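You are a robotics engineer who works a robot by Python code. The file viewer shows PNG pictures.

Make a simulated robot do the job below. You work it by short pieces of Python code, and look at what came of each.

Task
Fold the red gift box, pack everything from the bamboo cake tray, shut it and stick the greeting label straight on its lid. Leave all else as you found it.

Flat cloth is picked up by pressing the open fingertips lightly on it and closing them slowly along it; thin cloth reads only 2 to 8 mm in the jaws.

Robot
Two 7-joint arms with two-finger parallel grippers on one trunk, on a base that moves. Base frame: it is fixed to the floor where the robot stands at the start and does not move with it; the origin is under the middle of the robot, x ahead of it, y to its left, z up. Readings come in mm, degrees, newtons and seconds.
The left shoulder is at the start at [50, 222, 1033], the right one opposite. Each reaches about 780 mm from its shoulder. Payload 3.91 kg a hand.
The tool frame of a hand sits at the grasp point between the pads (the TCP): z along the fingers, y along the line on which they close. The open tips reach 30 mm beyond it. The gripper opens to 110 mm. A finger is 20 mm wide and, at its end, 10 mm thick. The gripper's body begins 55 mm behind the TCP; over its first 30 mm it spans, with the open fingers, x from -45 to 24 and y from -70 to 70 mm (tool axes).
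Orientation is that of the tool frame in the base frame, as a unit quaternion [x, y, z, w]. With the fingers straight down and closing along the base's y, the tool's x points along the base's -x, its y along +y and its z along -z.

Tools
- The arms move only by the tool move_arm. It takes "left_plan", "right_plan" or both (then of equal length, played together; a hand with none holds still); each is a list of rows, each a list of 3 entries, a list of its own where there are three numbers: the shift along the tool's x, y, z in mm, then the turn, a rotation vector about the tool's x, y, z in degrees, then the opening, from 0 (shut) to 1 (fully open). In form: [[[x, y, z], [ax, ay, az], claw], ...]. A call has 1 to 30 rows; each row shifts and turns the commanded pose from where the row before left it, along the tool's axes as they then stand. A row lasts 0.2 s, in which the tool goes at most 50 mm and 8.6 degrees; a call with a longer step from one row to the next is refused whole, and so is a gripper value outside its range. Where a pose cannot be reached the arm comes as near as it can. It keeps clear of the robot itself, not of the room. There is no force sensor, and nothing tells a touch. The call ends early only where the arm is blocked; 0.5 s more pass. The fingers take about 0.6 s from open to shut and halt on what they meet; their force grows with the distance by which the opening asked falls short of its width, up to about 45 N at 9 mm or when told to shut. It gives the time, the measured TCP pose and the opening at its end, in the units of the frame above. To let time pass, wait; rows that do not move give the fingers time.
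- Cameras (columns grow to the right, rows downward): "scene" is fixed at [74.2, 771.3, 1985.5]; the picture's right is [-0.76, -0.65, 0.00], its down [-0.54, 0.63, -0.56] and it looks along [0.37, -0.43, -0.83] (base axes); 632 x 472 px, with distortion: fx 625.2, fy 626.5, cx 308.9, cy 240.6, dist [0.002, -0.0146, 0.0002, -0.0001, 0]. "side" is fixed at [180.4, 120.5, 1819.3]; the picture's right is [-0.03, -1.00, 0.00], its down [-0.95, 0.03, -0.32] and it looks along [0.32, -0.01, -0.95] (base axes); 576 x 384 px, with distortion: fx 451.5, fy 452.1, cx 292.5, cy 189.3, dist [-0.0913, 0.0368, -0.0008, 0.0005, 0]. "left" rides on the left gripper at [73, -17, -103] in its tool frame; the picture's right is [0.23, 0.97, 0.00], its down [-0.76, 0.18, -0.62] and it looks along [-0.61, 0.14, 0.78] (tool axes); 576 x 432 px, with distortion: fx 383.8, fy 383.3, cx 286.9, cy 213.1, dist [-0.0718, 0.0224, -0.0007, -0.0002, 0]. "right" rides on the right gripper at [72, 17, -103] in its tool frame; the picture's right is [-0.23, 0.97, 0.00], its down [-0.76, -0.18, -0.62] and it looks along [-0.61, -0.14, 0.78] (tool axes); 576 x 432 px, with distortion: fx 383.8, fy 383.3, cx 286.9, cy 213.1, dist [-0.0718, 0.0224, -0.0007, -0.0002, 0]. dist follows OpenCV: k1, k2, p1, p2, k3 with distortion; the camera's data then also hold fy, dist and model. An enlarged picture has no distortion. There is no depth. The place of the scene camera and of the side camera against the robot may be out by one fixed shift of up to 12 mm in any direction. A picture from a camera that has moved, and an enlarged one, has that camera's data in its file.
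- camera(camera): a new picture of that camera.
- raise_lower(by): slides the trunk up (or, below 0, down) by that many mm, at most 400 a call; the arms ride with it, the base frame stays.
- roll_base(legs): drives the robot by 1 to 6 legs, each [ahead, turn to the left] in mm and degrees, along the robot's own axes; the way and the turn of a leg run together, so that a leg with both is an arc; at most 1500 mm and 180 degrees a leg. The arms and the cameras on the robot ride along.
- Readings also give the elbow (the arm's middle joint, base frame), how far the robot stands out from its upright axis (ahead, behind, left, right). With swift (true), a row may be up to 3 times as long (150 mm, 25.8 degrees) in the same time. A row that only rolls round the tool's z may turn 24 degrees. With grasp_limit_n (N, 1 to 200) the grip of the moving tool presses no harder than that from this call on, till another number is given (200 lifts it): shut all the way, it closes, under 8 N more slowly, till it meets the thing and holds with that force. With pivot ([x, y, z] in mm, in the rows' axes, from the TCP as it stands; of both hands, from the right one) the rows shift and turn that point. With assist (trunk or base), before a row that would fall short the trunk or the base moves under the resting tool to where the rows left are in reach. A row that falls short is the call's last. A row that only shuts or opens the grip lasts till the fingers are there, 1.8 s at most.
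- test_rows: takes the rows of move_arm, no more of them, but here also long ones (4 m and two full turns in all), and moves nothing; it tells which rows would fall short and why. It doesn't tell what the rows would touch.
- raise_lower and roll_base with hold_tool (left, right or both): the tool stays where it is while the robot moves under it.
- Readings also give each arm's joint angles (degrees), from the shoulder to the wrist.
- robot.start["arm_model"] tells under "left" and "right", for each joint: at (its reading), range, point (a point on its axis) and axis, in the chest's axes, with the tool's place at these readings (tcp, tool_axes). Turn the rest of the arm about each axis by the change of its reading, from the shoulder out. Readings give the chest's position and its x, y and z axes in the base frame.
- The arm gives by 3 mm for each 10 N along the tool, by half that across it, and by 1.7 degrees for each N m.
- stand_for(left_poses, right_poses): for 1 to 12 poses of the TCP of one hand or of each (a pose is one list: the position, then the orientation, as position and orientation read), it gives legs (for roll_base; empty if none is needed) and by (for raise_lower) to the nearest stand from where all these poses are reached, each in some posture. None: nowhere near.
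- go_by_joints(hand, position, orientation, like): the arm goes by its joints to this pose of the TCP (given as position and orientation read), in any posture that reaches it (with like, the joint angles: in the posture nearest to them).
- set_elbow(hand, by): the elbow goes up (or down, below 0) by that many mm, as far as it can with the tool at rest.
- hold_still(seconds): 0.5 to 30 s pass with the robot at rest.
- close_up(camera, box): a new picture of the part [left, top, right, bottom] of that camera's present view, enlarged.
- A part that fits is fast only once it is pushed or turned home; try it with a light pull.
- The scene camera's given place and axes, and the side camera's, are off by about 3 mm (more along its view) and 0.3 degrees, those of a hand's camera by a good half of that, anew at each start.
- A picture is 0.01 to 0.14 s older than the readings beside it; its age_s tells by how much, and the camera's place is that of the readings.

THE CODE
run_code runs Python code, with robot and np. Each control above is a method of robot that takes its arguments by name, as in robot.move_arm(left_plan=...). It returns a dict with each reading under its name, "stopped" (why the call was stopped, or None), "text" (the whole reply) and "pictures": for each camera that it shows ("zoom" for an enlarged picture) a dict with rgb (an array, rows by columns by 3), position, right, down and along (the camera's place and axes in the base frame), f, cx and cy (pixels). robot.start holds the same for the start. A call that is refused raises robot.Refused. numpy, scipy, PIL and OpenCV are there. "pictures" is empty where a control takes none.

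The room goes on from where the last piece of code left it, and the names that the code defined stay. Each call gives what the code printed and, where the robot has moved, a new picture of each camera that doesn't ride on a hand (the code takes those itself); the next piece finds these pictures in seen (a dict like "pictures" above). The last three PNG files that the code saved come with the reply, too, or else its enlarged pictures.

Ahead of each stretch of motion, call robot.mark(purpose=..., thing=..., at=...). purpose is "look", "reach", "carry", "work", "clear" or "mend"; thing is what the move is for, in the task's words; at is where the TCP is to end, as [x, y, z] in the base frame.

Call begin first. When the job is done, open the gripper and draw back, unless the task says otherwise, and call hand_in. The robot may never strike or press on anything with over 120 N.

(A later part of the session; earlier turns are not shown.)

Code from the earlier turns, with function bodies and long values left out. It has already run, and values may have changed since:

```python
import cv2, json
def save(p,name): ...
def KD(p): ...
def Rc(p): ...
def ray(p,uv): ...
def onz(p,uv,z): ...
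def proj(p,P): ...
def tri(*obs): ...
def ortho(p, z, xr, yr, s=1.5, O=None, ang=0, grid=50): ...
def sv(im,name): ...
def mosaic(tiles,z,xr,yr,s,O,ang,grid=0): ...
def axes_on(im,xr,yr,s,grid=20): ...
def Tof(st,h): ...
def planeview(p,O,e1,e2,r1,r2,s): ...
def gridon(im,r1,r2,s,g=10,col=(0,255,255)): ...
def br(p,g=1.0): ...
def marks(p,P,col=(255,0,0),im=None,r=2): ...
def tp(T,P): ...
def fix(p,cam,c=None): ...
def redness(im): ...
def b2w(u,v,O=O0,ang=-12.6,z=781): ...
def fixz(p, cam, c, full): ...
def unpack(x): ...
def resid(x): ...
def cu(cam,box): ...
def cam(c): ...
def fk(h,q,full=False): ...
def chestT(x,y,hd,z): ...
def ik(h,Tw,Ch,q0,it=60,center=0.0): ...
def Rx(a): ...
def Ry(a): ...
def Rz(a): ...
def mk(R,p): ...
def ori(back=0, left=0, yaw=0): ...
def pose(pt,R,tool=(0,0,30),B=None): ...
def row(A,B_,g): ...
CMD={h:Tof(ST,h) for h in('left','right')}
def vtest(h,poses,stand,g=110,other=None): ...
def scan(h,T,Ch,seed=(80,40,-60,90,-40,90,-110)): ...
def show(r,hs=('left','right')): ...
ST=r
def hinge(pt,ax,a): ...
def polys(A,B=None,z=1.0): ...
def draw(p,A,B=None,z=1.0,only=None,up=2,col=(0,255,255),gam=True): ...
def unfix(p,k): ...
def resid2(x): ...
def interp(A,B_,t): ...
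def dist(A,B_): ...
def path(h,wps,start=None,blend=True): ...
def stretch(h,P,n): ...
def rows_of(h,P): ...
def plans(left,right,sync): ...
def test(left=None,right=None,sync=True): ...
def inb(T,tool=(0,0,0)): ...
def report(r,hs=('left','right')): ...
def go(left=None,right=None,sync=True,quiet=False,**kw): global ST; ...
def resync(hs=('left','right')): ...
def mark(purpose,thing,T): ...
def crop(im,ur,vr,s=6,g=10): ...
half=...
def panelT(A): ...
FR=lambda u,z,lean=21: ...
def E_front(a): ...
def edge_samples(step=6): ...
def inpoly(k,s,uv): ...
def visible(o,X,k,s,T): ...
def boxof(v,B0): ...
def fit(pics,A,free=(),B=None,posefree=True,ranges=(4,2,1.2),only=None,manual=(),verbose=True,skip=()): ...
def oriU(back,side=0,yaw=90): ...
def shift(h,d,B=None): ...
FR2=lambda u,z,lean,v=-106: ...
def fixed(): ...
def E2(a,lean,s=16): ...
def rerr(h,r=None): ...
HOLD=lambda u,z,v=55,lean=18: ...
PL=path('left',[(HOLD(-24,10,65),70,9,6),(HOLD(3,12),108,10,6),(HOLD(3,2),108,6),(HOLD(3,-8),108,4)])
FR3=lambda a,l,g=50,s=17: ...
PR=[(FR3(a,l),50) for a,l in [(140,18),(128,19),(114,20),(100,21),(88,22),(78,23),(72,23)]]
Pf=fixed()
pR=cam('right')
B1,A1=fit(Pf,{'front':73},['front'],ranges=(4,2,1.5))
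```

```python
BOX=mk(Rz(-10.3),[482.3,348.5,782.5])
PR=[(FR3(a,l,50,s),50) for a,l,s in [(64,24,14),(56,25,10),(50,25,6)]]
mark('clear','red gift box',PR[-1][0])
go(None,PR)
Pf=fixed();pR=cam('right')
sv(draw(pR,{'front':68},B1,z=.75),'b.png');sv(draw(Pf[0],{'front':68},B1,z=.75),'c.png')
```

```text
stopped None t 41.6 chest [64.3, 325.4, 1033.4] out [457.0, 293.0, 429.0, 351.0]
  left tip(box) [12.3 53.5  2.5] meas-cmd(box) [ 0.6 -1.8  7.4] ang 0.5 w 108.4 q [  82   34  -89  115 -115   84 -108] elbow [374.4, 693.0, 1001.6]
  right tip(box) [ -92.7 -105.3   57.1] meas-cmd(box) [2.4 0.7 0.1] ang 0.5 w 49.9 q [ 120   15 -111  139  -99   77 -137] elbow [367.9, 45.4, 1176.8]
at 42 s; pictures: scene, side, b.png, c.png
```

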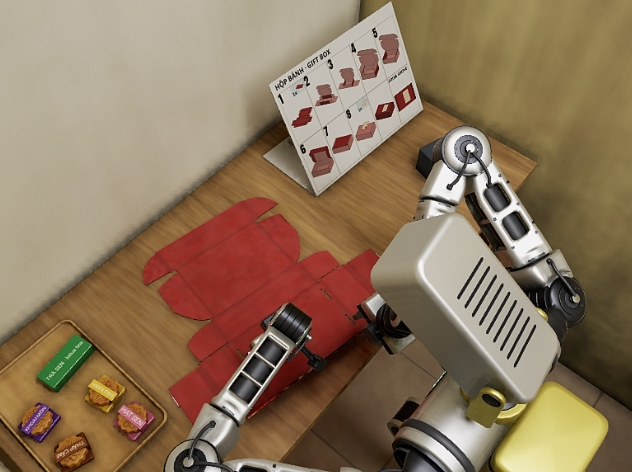

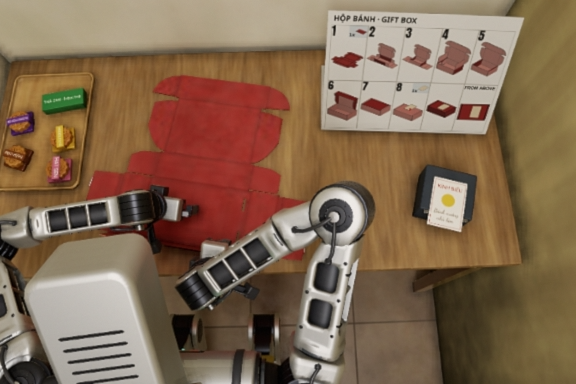

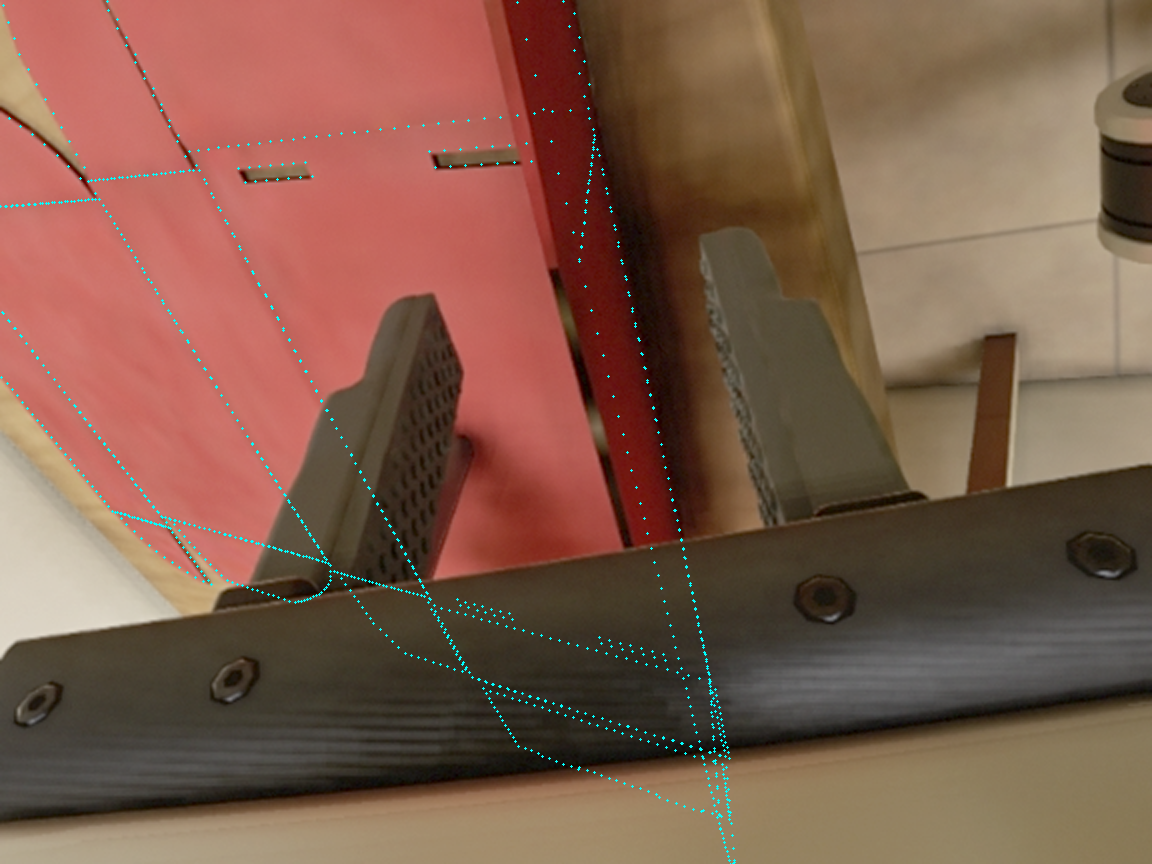

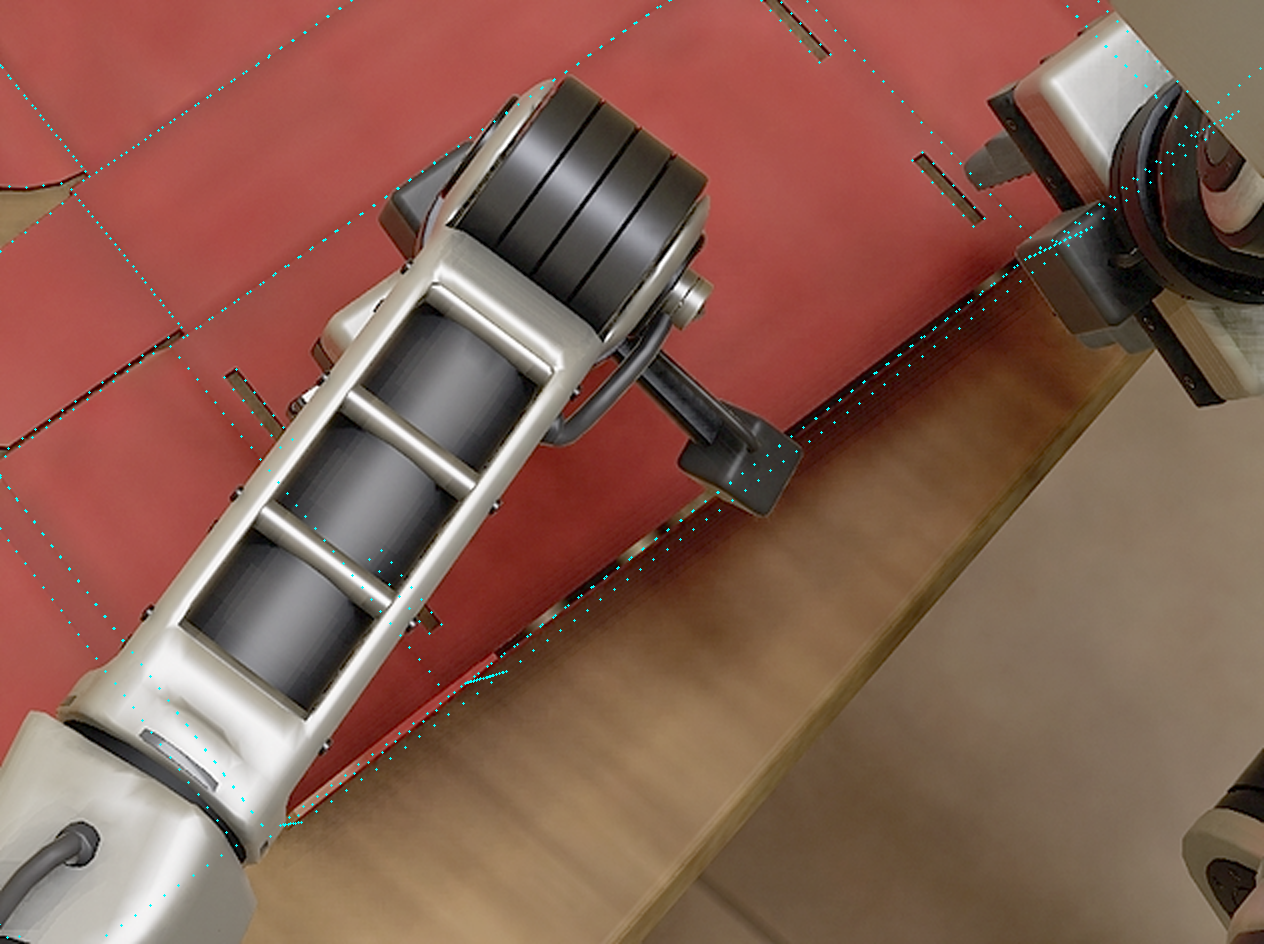

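```python
ANG={'front':74.5}
def boxpts(c,hs,R=np.eye(3),step=6):
    g=[np.linspace(-h,h,max(2,int(2*h/step)+1)) for h in hs];P=[]
    for ax in range(3):
        o=[i for i in range(3) if i!=ax];A_,B_=np.meshgrid(g[o[0]],g[o[1]])
        for sg in(-1,1):
            Q=np.zeros((A_.size,3));Q[:,ax]=sg*hs[ax];Q[:,o[0]]=A_.ravel();Q[:,o[1]]=B_.ravel();P.append(Q)
    return np.vstack(P)@R.T+np.array(c,float)
def boxedges(c,hs,R=np.eye(3),step=2):
    P=boxpts((0,0,0),hs,step=step);m=(np.abs(np.abs(P)-np.array(hs))<1e-6).sum(1)>=2
    return P[m]@R.T+np.array(c,float)
def handboxes(h,g):
    s=-1 if h=='left' else 1
    Rcam=np.array([[-0.23*s,0.97,0],[-0.76,-0.18*s,-0.62],[-0.61,-0.14*s,0.78]]).T
    Bx={}
    for f in(1,-1):
        Bx['tip%+d'%f]=((0,f*(g/2+5),15),(10,5,15),np.eye(3));Bx['fin%+d'%f]=((0,f*(g/2+7.5),-27),(10,7.5,27),np.eye(3))
    Bx['rail']=((0,0,-66),(24,70,7),np.eye(3));Bx['house']=((0,0,-98),(24,60,26),np.eye(3))
    Bx['motor']=((-40,0,-95),(18,22,22),np.eye(3))
    Bx['cam']=(np.array([73,17*s,-103])-Rcam[:,2]*11,(15,15,12),Rcam)
    Bx['flange']=((0,0,-140),(40,40,16),np.eye(3))
    return Bx
def drawhand(p,h,T,g,im=None,up=2,col=(255,255,0)):
    if im is None: im=np.ascontiguousarray(cv2.resize(br(p),None,fx=up,fy=up,interpolation=cv2.INTER_CUBIC))
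    for k,(c_,hs,R) in handboxes(h,g).items():
        for uv in proj(p,tp(T,boxedges(c_,hs,R))):
            if np.all(np.abs(uv)<5000): cv2.circle(im,(int((uv[0]+.5)*up),int((uv[1]+.5)*up)),1,col,-1)
    return im
p=cu('scene',[250,290,350,380]);sv(drawhand(p,'left',Tof(ST,'left'),108),'a.png')
p=cu('scene',[330,285,430,365]);sv(drawhand(p,'right',Tof(ST,'right'),50),'b.png')
p=cu('side',[160,210,290,320]);sv(drawhand(p,'right',Tof(ST,'right'),50),'c.png')
```

```text
at 42 s; pictures: a.png, b.png, c.png
```

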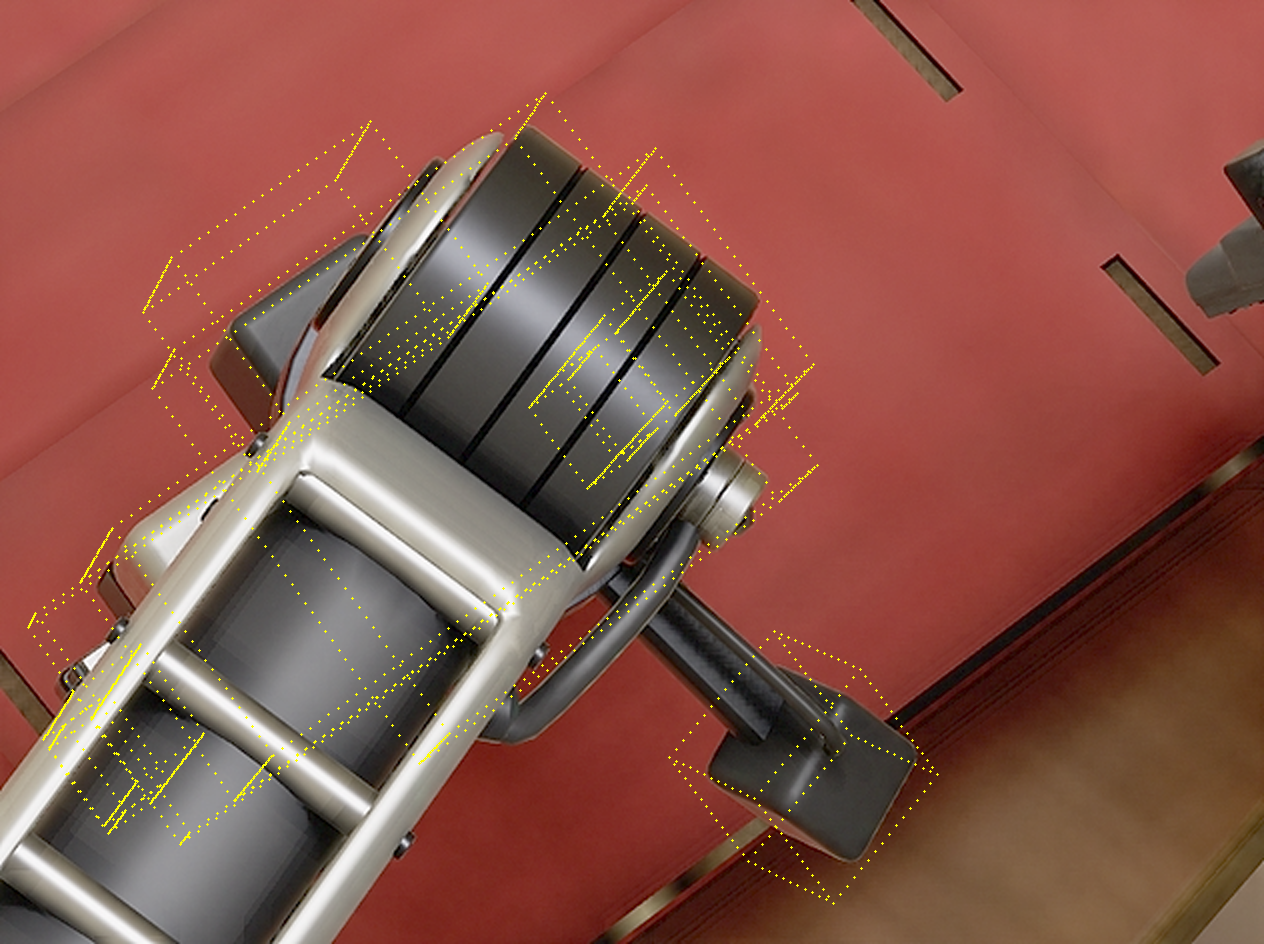

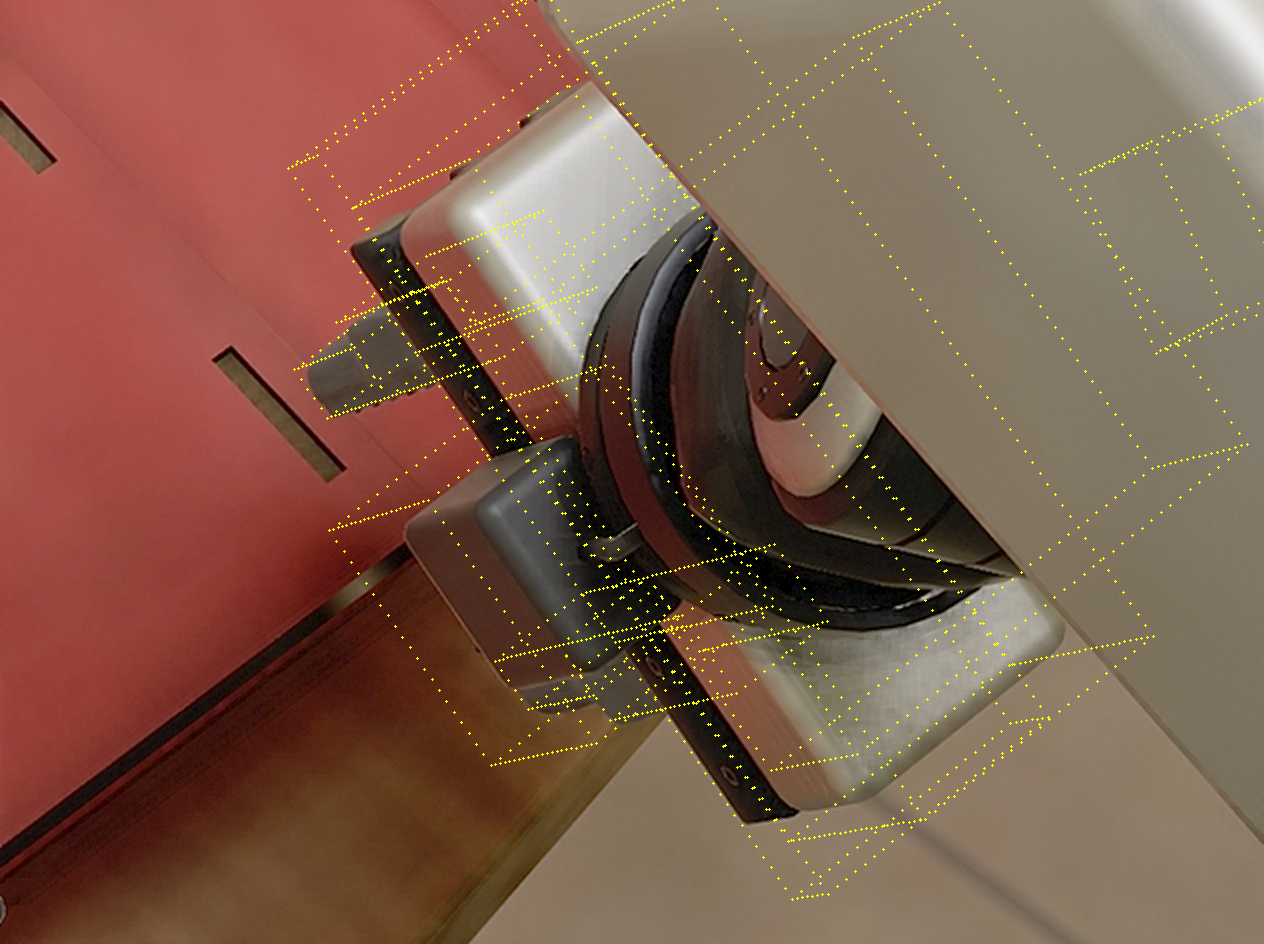

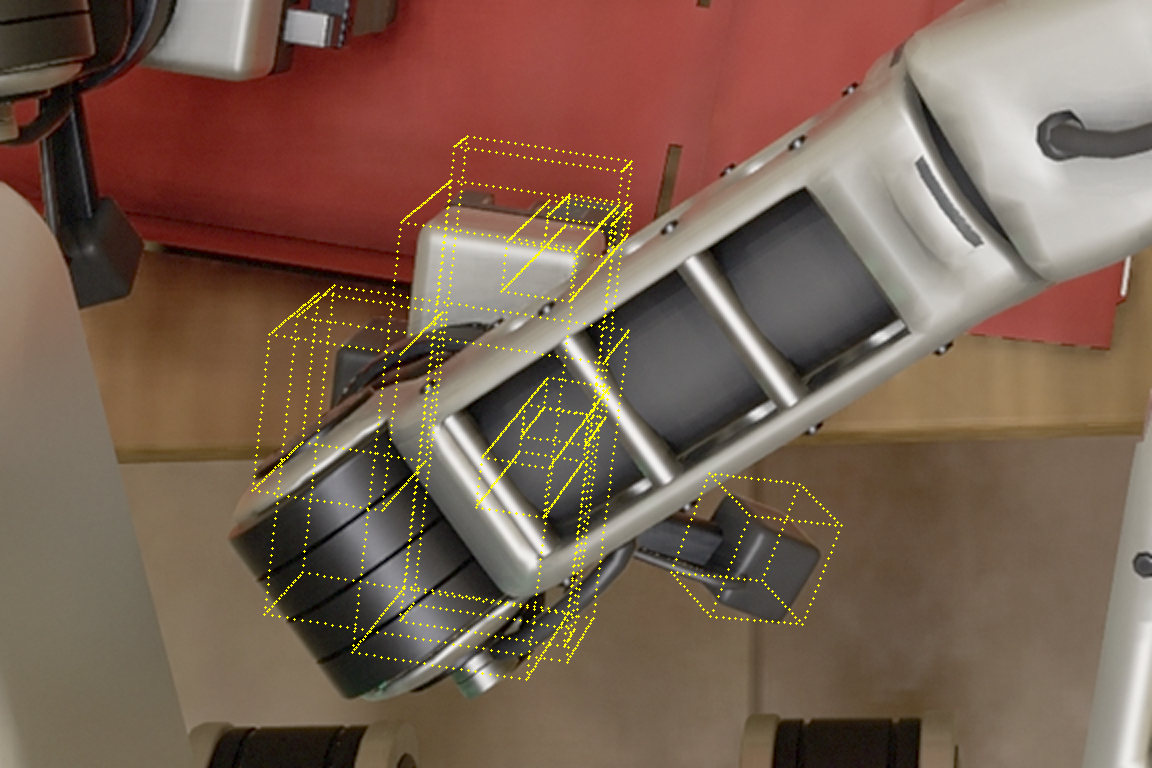

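```python
def handboxes(h,g):
    s=-1 if h=='left' else 1
    Rcam=np.array([[-0.23*s,0.97,0],[-0.76,-0.18*s,-0.62],[-0.61,-0.14*s,0.78]]).T
    Bx={}
    for f in(1,-1):
        Bx['tip%+d'%f]=((0,f*(g/2+5),16),(10,5,14),np.eye(3));Bx['fin%+d'%f]=((0,f*(g/2+7.5),-34),(10,7.5,36),np.eye(3))
    Bx['rail']=((0,0,-63),(24,59,8),np.eye(3));Bx['house']=((0,0,-92),(22,57,22),np.eye(3))
    Bx['motor']=((-33,0,-96),(12,18,17),np.eye(3))
    Bx['cam']=(np.array([73,17*s,-103])-Rcam[:,2]*11,(13,13,12),Rcam)
    return Bx
def handpts(h,g):
    D={k:boxpts(c_,hs,R,step=5 if k[:3] in('tip','fin') else 8) for k,(c_,hs,R) in handboxes(h,g).items()}
    s=-1 if h=='left' else 1
    D['cam']=np.vstack([D['cam'],np.linspace((75,17*s,-122),(35,8*s,-135),8)])
    a=np.linspace(0,2*np.pi,24,endpoint=False)
    D['flange']=np.vstack([np.c_[38*np.cos(a),38*np.sin(a),np.full(24,z)] for z in(-116,-130,-145)])
    D['wrist']=np.vstack([np.c_[52*np.sin(b)*np.cos(a),52*np.sin(b)*np.sin(a),np.full(24,-190+52*np.cos(b))] for b in np.linspace(0.4,np.pi,9)])
    return D
def polydist(P2,poly):
    n=len(poly);d=np.full(len(P2),1e9);ins=np.zeros(len(P2),bool)
    for i in range(n):
        a,b=poly[i],poly[(i+1)%n];e=b-a;t=np.clip((P2-a)@e/max(e@e,1e-9),0,1)
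        d=np.minimum(d,np.linalg.norm(P2-a-t[:,None]*e,axis=1))
        if e[1]!=0: ins^=((a[1]>P2[:,1])!=(b[1]>P2[:,1]))&(P2[:,0]<a[0]+(P2[:,1]-a[1])*e[0]/e[1])
    return np.where(ins,0,d)
CARD=np.array([[694,36,783],[672,-387,783],[819,-392,1050],[841,29,1052.]])
def carddist(P):
    e1=CARD[1]-CARD[0];e1/=np.linalg.norm(e1);n=np.cross(e1,CARD[3]-CARD[0]);n/=np.linalg.norm(n);e2=np.cross(n,e1)
    L=(P-CARD[0])@np.array([e1,e2,n]).T;C_=(CARD-CARD[0])@np.array([e1,e2]).T
    return np.hypot(polydist(L[:,:2],C_),L[:,2])
def clear(h,T,g,A,B=None,lim=10,other=None,ignore=()):
    B=BOX if B is None else B;PT=panelT(A);out={}
    D=handpts(h,g);names=np.concatenate([[k]*len(v) for k,v in D.items()]);P=tp(T,np.vstack(list(D.values())))
    def put(nm,d):
        for k in D:
            m=d[names==k].min()
            if m<lim and not any(a in k and b in nm for a,b in ignore): out[k+'>'+nm]=round(float(m),1)
    put('table',np.where(P[:,0]>336,P[:,2]-B[2,3],np.hypot(336-P[:,0],np.maximum(P[:,2]-B[2,3],0))))
    put('card',carddist(P)-10)
    for (k,s),M_ in PT.items():
        if k.startswith('slot'): continue
        Q=tp(np.linalg.inv(B@M_),P);Q[:,1]*=s
        m=np.abs(Q[:,2]-.75)<lim+1
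        if not m.any(): continue
        d=np.full(len(Q),1e9);d[m]=np.hypot(polydist(Q[m,:2],np.array(half[k],float)),np.maximum(np.abs(Q[m,2]-.75)-.75,0))
        put(k+('L' if s>0 else 'R'),d)
    if other is not None:
        from scipy.spatial import cKDTree
        P2=tp(other[1],np.vstack(list(handpts(other[0],other[2]).values())));put('otherhand',cKDTree(P2).query(P)[0]-15)
    return out
def grip_on(k,s,A,u,v,gam=0,B=None,zdir=None):
    """pinch on panel k: tips' middle at flat (u,v); fingers point along zdir (flat frame), tool y = s-dependent normal"""
    B=BOX if B is None else B
    z=np.array([np.sin(np.radians(gam)),-s*np.cos(np.radians(gam)),0]) if zdir is None else np.array(zdir,float)
    y=np.array([0,0,-s*1.0]);x=np.cross(y,z)
    R=np.array([x,y,z]).T
    return B@panelT(A)[k,s]@mk(R,np.array([u,s*v,.75])-30*z)
UD=226
def pick(u,crease,dl,r,t,g=110,s=-1,dz=0,back=0):
    # outer pad's tip edge on an arc round a crease that runs along u
    v=s*(crease+r*np.cos(np.radians(dl)));z=r*np.sin(np.radians(dl))+dz
    return pose((u,v,z),ori(back,s*t),(0,s*g/2,30))
SCH=[(0,56,2),(4,56,3),(9,56,8),(14,56,15),(19,56,23),(24,55,31),(28,53,38),(32,49,44),(36,43,48),(39,37,50)]
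P1=[(pick(UD,110,d,r_,t),110) for d,r_,t in SCH]
LIFT=[(0,0,40),(10,0,40),(22,0,38),(35,0,35),(50,0,30),(65,0,27),(80,0,25),(95,-3,25),(110,-14,25),(124,-26,25),(136,-38,25)]
P2=[(grip_on('dust',-1,{'back':b,'lid':l,'dustR':d},UD,110+36),0) for b,l,d in LIFT]
print(test(None,[(pick(UD,110,0,64,2,dz=90),110),(pick(UD,110,0,64,2),110)]+P1+P2))
HL=HOLD(-35,0.5)
for (d,r_,t),(T,g) in list(zip(SCH,P1))[::3]: print(d,clear('right',T,g,{**ANG,'dustR':d},lim=15,ignore=[('tip-1','dustR'),('fin-1','dustR')]))
for (b,l,d),(T,g) in zip(LIFT,P2):
    A={**ANG,'back':b,'lid':l,'dustR':d}
    print(b,inb(T),clear('right',T,1.5,A,lim=15,other=('left',HL,108),ignore=[('tip','dustR'),('fin','dustR')]),clear('left',HL,108,A,lim=15,ignore=[('tip','base'),('tip','table'),('tip','outer')]))
```

```text
23 rows: right hand would fall short: row 17, 18, 19, 20, 21, 22, 23 (row 17: joint 7 at its end (1 is at the shoulder); short by 14.0 mm and 6.0 degrees; another posture of the arm reaches the last pose; with assist the robot looks for a place from which the rows are in reach)
0 {'tip+1>table': 3.8, 'tip-1>table': -0.3, 'tip+1>lidR': 2.3}
14 {'tip-1>table': 11.0}
28 {}
39 {}
0 [ 226.  -160.6   43.2] {} {}
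10 [ 216.4 -160.6   68.5] {} {}
22 [ 199.9 -162.    94.4] {} {}
35 [ 177.3 -164.1  117.4] {} {}
50 [ 147.4 -167.2  136.3] {} {}
65 [ 112.6 -168.8  148.7] {} {}
80 [  75.2 -169.8  152.6] {} {}
95 [  40.  -169.8  148.8] {} {}
110 [  16.9 -169.8  142.5] {} {}
124 [  -0.8 -169.8  133.5] {} {}
136 [ -11.9 -169.8  124.2] {} {}
at 42 s; pictures: scene, side
```

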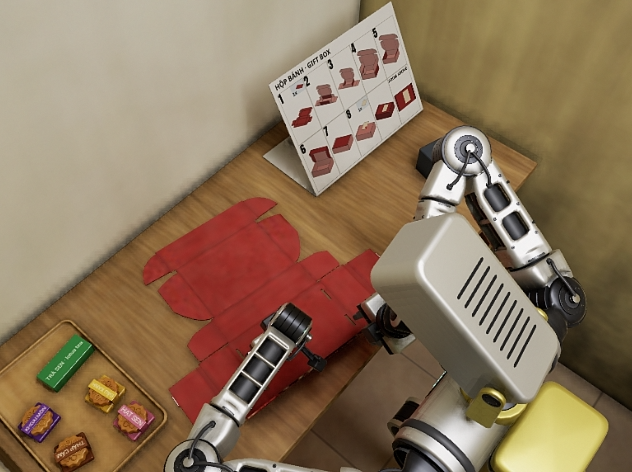

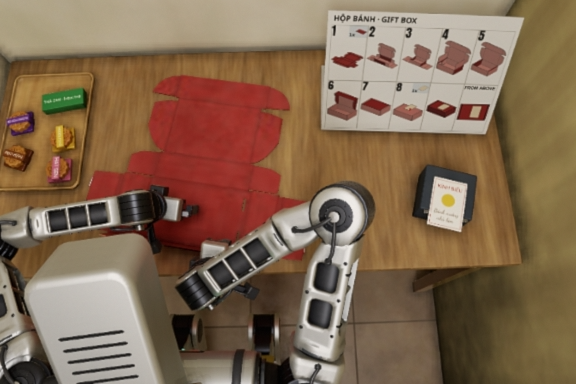

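```python
FLIP=mk(Rz(180),(0,0,0))
P1=[(pick(UD,110,d,r_,t)@FLIP,110) for d,r_,t in SCH]
P2=[(grip_on('dust',-1,{'back':b,'lid':l,'dustR':d},UD,110+36)@FLIP,0) for b,l,d in LIFT]
PA=path('right',[(pose((-85,-112,105),oriU(20,0,80)),70,25,25),(pose((-10,-135,125),oriU(10,0,0)),110,45,30),(pose((110,-135,110),oriU(5,0,-90)),110,45,30),(pick(UD,110,0,65,2,dz=55)@FLIP,110,45,25),(pick(UD,110,0,64,2,dz=8)@FLIP,110,15)])
print(len(PA),test(None,PA));print(test(None,PA[3::4]+P1+P2))
for (d,r_,t),(T,g) in list(zip(SCH,P1))[::3]: print(d,clear('right',T,g,{**ANG,'dustR':d},lim=25,ignore=[('tip+1','dustR'),('fin+1','dustR')]))
for (b,l,d),(T,g) in zip(LIFT,P2):
    A={**ANG,'back':b,'lid':l,'dustR':d}
    print(b,inb(T),clear('right',T,1.5,A,lim=20,other=('left',HL,108),ignore=[('tip','dustR'),('fin','dustR')]))
q=ST['right_joint angles'];Ch=chestT(*ST['chest position'][:2],-0.7,ST['chest position'][2])
for T,g in PA[3::4]+P1[::3]+P2[::2]:
    q,ep,er,Pp=ik('right',T,Ch,q);print(np.round(q),round(ep,1),Pp[3])
```

```text
38 38 rows: every row is in reach
30 rows: every row is in reach
0 {'tip+1>table': -0.3, 'tip-1>table': 3.8, 'tip-1>lidR': 2.3}
14 {'tip+1>table': 11.0}
28 {'tip+1>table': 18.7}
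39 {'tip+1>table': 15.6, 'cam>card': 18.3}
0 [ 226.  -160.6   43.2] {'tip+1>table': 15.7, 'cam>card': -7.8}
10 [ 216.4 -160.6   68.5] {}
22 [ 199.9 -162.    94.4] {}
35 [ 177.3 -164.1  117.4] {}
50 [ 147.4 -167.2  136.3] {}
65 [ 112.6 -168.8  148.7] {}
80 [  75.2 -169.8  152.6] {}
95 [  40.  -169.8  148.8] {}
110 [  16.9 -169.8  142.5] {}
124 [  -0.8 -169.8  133.5] {}
136 [ -11.9 -169.8  124.2] {}
[ 124.   26. -105.  132.  -83.   79. -132.] 0.0 [ 341.5  -12.9 1184.3]
[ 124.   30. -107.  125.  -79.   79. -112.] 0.0 [ 334.6  -31.3 1179.3]
[ 124.   32. -109.  118.  -75.   78.  -92.] 0.0 [ 330.1  -42.9 1175. ]
[ 123.   31. -113.  108.  -73.   77.  -69.] 0.0 [ 335.3  -37.5 1172.3]
[ 122.   28. -116.   97.  -70.   76.  -47.] 0.0 [ 345.5  -24.2 1168.2]
[ 119.   24. -119.   85.  -66.   76.  -25.] 0.0 [ 358.7   -5.5 1160.7]
[ 115.   18. -123.   70.  -61.   76.   -3.] 0.0 [ 376.9   23.6 1144.4]
[ 108.   11. -125.   51.  -55.   78.   18.] 0.0 [ 395.1   60.1 1115.8]
[ 100.    3. -127.   30.  -52.   81.   30.] 0.0 [ 407.3   98.1 1072.5]
[  95.    1. -127.   26.  -52.   78.   30.] 0.0 [ 409.4  111.1 1047. ]
[  99.   12. -122.   40.  -48.   71.   28.] 0.0 [ 403.7   54.3 1069.3]
[  96.   26. -111.   49.  -37.   64.   18.] 0.0 [ 385.1  -14.  1056.4]
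[  91.   29. -104.   49.  -31.   62.   11.] 0.0 [ 379.3  -28.9 1033.3]
[  86.   32. -103.   47.  -30.   63.    5.] 0.0 [ 372.3  -40.6 1011.3]
[  93.   48. -104.   78.  -39.   39.    2.] 0.0 [ 323.5 -107.2 1038.6]
[ 84.  63. -93. 102. -41.  20. -21.] 0.0 [ 261.4 -154.8 1016.8]
[ 46.  71. -57. 120. -31.  11. -67.] 0.0 [ 197.3 -173.9  961.6]
[  8.  67. -25. 130. -28.  10. -95.] 0.0 [ 143.3 -168.4  913. ]
[  -6.   64.  -17.  133.  -29.   11. -102.] 0.0 [ 113.6 -161.5  894.7]
at 42 s; pictures: scene, side
```

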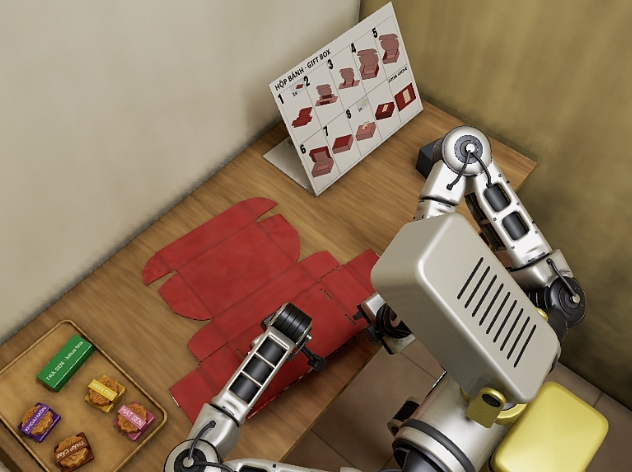

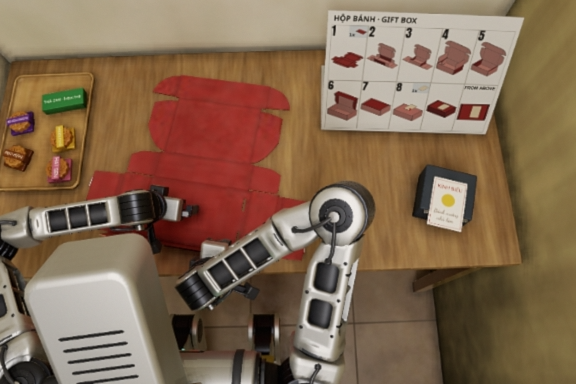

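```python
CMD['right']=mk(CMD['right'][:3,:3],CMD['right'][:3,3]+BOX[:3,:3]@np.array([1.3,0.4,-0.2]))
PA=path('right',[(pose((-88,-112,105),oriU(20,0,80)),70,25,25),(pose((-10,-135,125),oriU(10,0,0)),110,45,30),(pose((110,-135,110),oriU(5,0,-90)),110,45,30),(pick(UD,110,0,65,2,dz=50)@FLIP,110,45,25),(pick(UD,110,0,64.5,2,dz=7)@FLIP,110,15)])
PL=path('left',[(HOLD(3,10),108,8,6),(HOLD(-35,10),108,10,6),(HOLD(-35,2),108,6),(HOLD(-35,-8),108,4)])
PLf=PL+[PL[-1]]*len(PA)
for i in range(0,len(PA),3):
    c_=clear('right',*PA[i],ANG,lim=12,other=('left',*PLf[i]))
    if c_: print(i,c_)
print(clear('left',HOLD(-35,1),108,ANG,lim=20))
print(test(PL,PA,sync=False))
mark('reach','red gift box',PA[-1][0])
go(PL,PA,sync=False);print(rerr('right'))
def fixed():
    return [cu('scene',[200,290,400,440]),cu('scene',[130,185,330,335]),cu('side',[140,65,320,185]),cu('scene',[150,320,290,440]),cu('side',[140,160,320,280])]
Pf=fixed();B1,A1=fit(Pf,ANG,[],ranges=(4,2,1.5))
pR=cam('right');B2,_=fit([pR],ANG,[],B=B1)
sv(draw(pR,ANG,B1,z=1.5),'a.png')
```

```text
{'tip+1>table': 1.0, 'tip-1>table': 1.0, 'tip+1>baseL': 0.0, 'tip-1>baseL': 0.0, 'tip+1>outerL': 5.3, 'tip-1>baseR': 0.0}
38 rows: every row is in reach
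stopped None t 50.0 chest [63.8, 324.2, 1035.6] out [714.0, 293.0, 440.0, 296.0]
  left tip(box) [-24.6  53.8   2.3] meas-cmd(box) [ 0.7 -1.2  7.2] ang 0.5 w 108.4 q [  81   36  -89  123 -116   86 -102] elbow [369.7, 705.1, 994.8]
  right tip(box) [ 226.2 -118.6   10.8] meas-cmd(box) [-0.1  1.   1.9] ang 0.6 w 108.9 q [  97    4 -125   31  -55   77   32] elbow [410.0, 95.6, 1056.3]
[-0.3 -0.5 -0.3]
pose 482.6 348.2 yaw -10.31 {} n 508 med 0.22 {'bearL': 72, 'dustL': 57, 'outerR': 21, 'outerL': 29, 'stripR': 2, 'slot1L': 36, 'slot1R': 29, 'slot2R': 24, 'bearR': 43, 'dustR': 24, 'tuckL': 40, 'tuckR': 25, 'tearL': 38, 'tearR': 19, 'stripL': 1, 'innerL': 21, 'innerR': 3}
pose 481.4 347.0 yaw -10.14 {} n 21 med 0.12 {'dustR': 21}
at 50 s; pictures: scene, side, a.png
```

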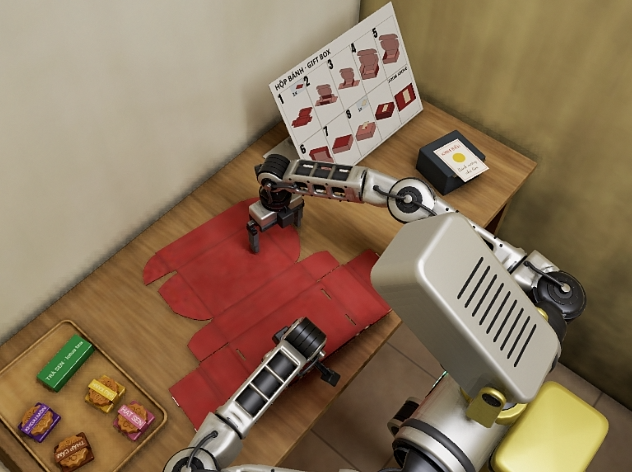

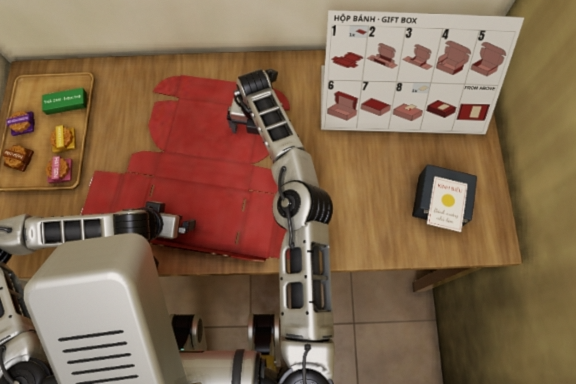

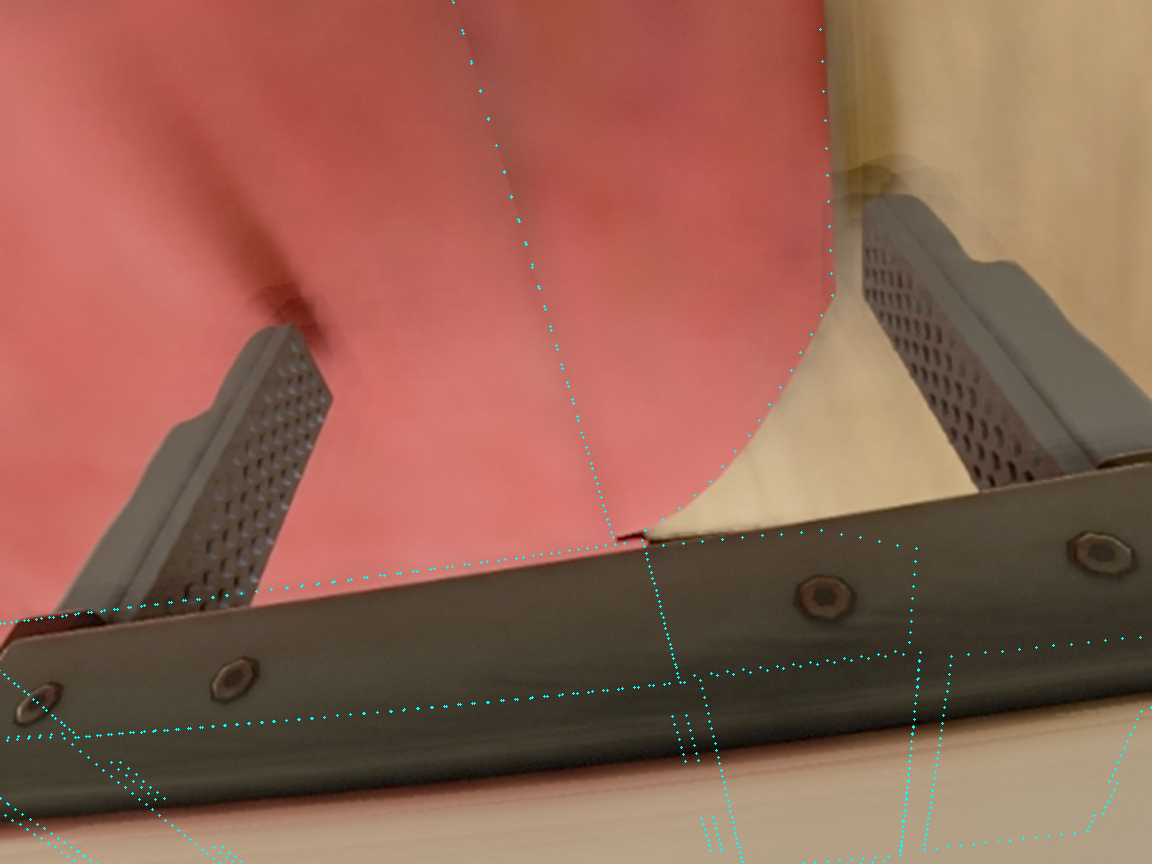

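```python
BOX=mk(Rz(-10.3),[482.3,348.0,782.2])
CMD['right']=mk(CMD['right'][:3,:3],CMD['right'][:3,3]+BOX[:3,:3]@np.array([0,0.6,1.2]))
PR=path('right',[(pick(UD,110,0,64,2.3,dz=-2)@FLIP,110,4)])
mark('reach','red gift box',PR[-1][0])
go(None,PR);print(inb(Tof(ST,'right'),(0,55,30)),inb(Tof(ST,'right'),(0,-55,30)),rerr('right'))
save(cu('right',[380,60,500,170]),'a.png')
PR=[(pick(UD,110,0,r_,2.3,dz=dz)@FLIP,110) for r_,dz in[(61.5,-1.7),(59,-1.5),(57,-1.5),(55.5,-1.3),(55.5,0.5),(55.5,3),(55.2,6),(55,8)]]
mark('work','red gift box',PR[-1][0])
go(None,PR);print(inb(Tof(ST,'right'),(0,55,30)),rerr('right'))
save(cu('right',[380,60,500,170]),'b.png')
Pf=fixed();B1,A1=fit(Pf,{**ANG,'dustR':8},[],ranges=(6,3,1.5))
pR=cam('right');sv(draw(pR,{**ANG,'dustR':8},B1,z=1.5),'c.png')
```

```text
stopped None t 50.9 chest [63.8, 324.2, 1035.6] out [714.0, 293.0, 440.0, 297.0]
  left tip(box) [-24.6  54.3   2.6] meas-cmd(box) [ 0.7 -1.2  7.2] ang 0.6 w 108.4 q [  81   36  -89  123 -116   86 -102] elbow [369.7, 705.1, 994.8]
  right tip(box) [ 226.6 -121.     0.5] meas-cmd(box) [ 0.2 -1.7  0.3] ang 0.8 w 108.9 q [  96    4 -126   31  -55   76   31] elbow [409.3, 96.1, 1050.3]
[ 226.5 -176.    -1.2] [226.7 -66.    2.2] [-0.6 -0.5 -0.2]
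stopped None t 52.9 chest [63.8, 324.2, 1035.6] out [715.0, 293.0, 440.0, 293.0]
  left tip(box) [-24.3  54.5   2.6] meas-cmd(box) [ 1.1 -1.1  7.2] ang 0.8 w 108.4 q [  81   36  -89  123 -116   86 -101] elbow [369.7, 705.1, 994.8]
  right tip(box) [ 223.9 -110.1   10.7] meas-cmd(box) [-2.3  0.2  0.5] ang 0.7 w 108.9 q [  96    2 -125   29  -55   78   32] elbow [409.9, 102.5, 1054.4]
[ 224.  -165.1    8.9] [-0.5 -0.4  0.1]
pose 483.6 348.4 yaw -9.91 {} n 485 med 0.27 {'bearL': 71, 'dustL': 58, 'outerR': 15, 'outerL': 24, 'stripR': 2, 'slot1L': 36, 'slot1R': 30, 'slot2R': 24, 'bearR': 38, 'dustR': 6, 'tuckL': 40, 'tuckR': 24, 'tearL': 38, 'tearR': 21, 'stripL': 1, 'innerL': 21, 'innerR': 2}
at 53 s; pictures: scene, side, a.png, b.png, c.png
```

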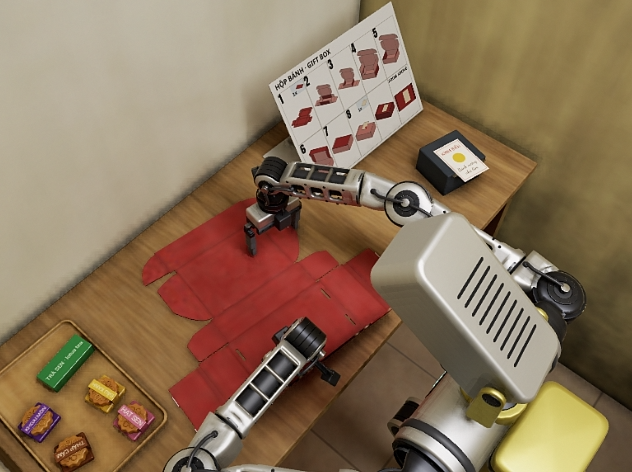

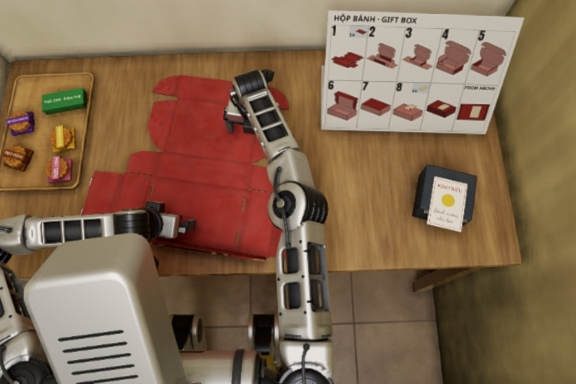

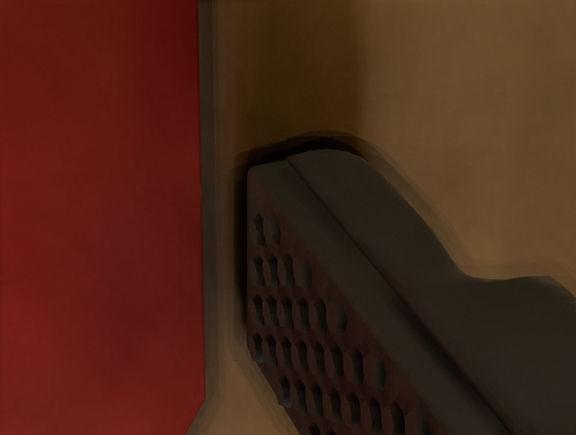

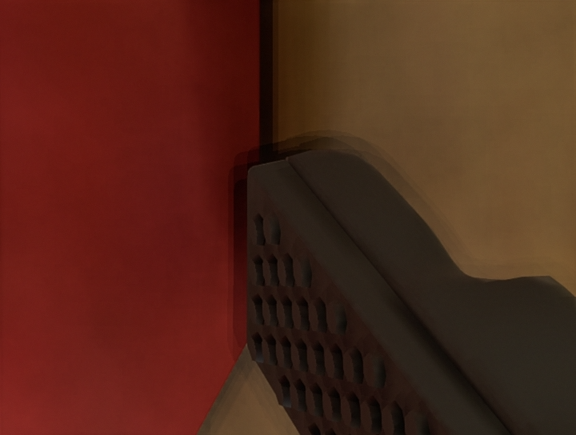

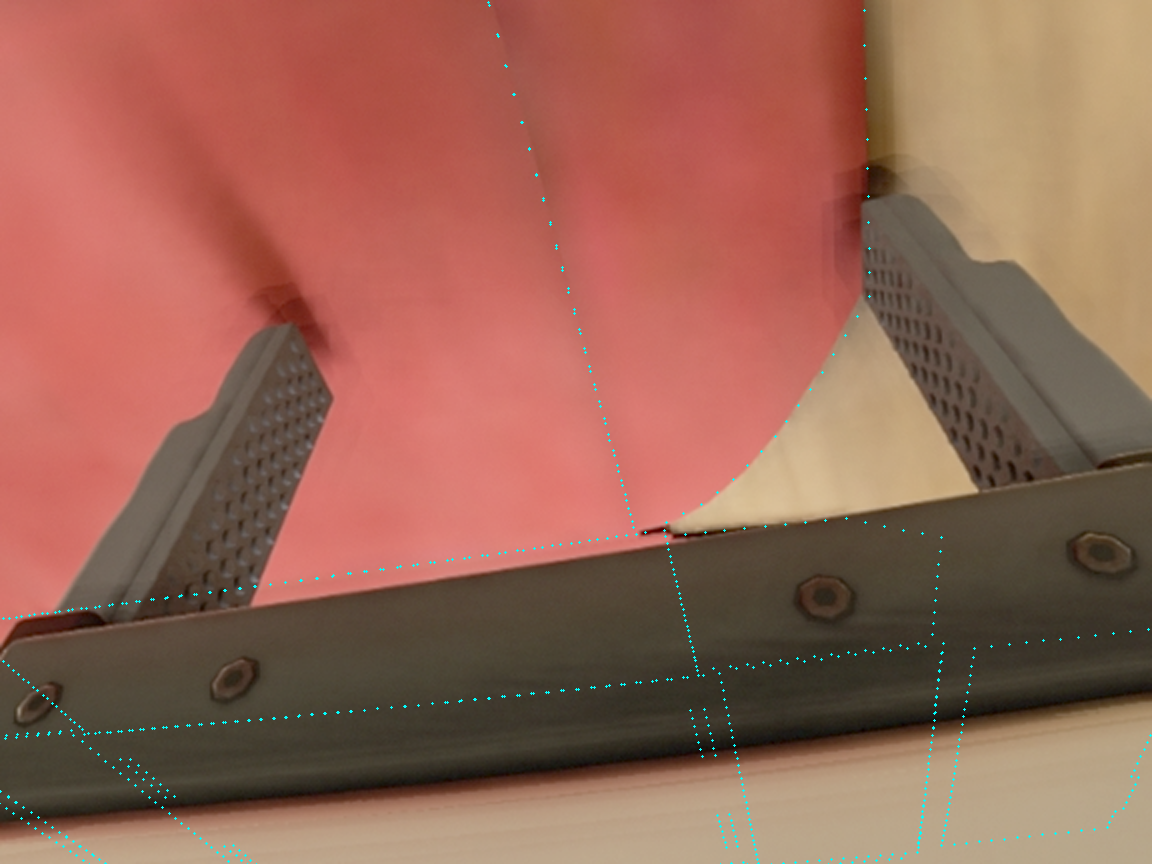

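```python
pa=cu('scene',[255,195,335,275]);pb=cu('side',[235,100,315,175])
for a0 in (0,8): fit([pa,pb,pR]+Pf,{**ANG,'dustR':a0},['dustR'],B=B1,ranges=(3,1.5,1))
sv(draw(pa,{**ANG,'dustR':0},B1,z=1.5),'a.png');sv(draw(pb,{**ANG,'dustR':0},B1,z=1.5),'b.png');sv(draw(pR,{**ANG,'dustR':0},B1,z=1.5),'c.png')
```

```text
pose 483.5 348.3 yaw -9.94 {'dustR': -0.2} n 567 med 0.21 {'bearR': 68, 'dustR': 38, 'tearR': 33, 'outerR': 28, 'stripR': 3, 'innerR': 3, 'bearL': 71, 'dustL': 57, 'outerL': 25, 'slot1L': 36, 'slot1R': 30, 'slot2R': 24, 'tuckL': 40, 'tuckR': 24, 'tearL': 36, 'stripL': 1, 'innerL': 21}
pose 483.5 348.3 yaw -9.93 {'dustR': 5.4} n 567 med 0.21 {'bearR': 68, 'dustR': 33, 'tearR': 33, 'outerR': 27, 'stripR': 3, 'innerR': 3, 'bearL': 71, 'dustL': 57, 'outerL': 25, 'slot1L': 36, 'slot1R': 30, 'slot2R': 24, 'tuckL': 40, 'tuckR': 24, 'tearL': 37, 'stripL': 1, 'innerL': 21}
at 53 s; pictures: a.png, b.png, c.png
```

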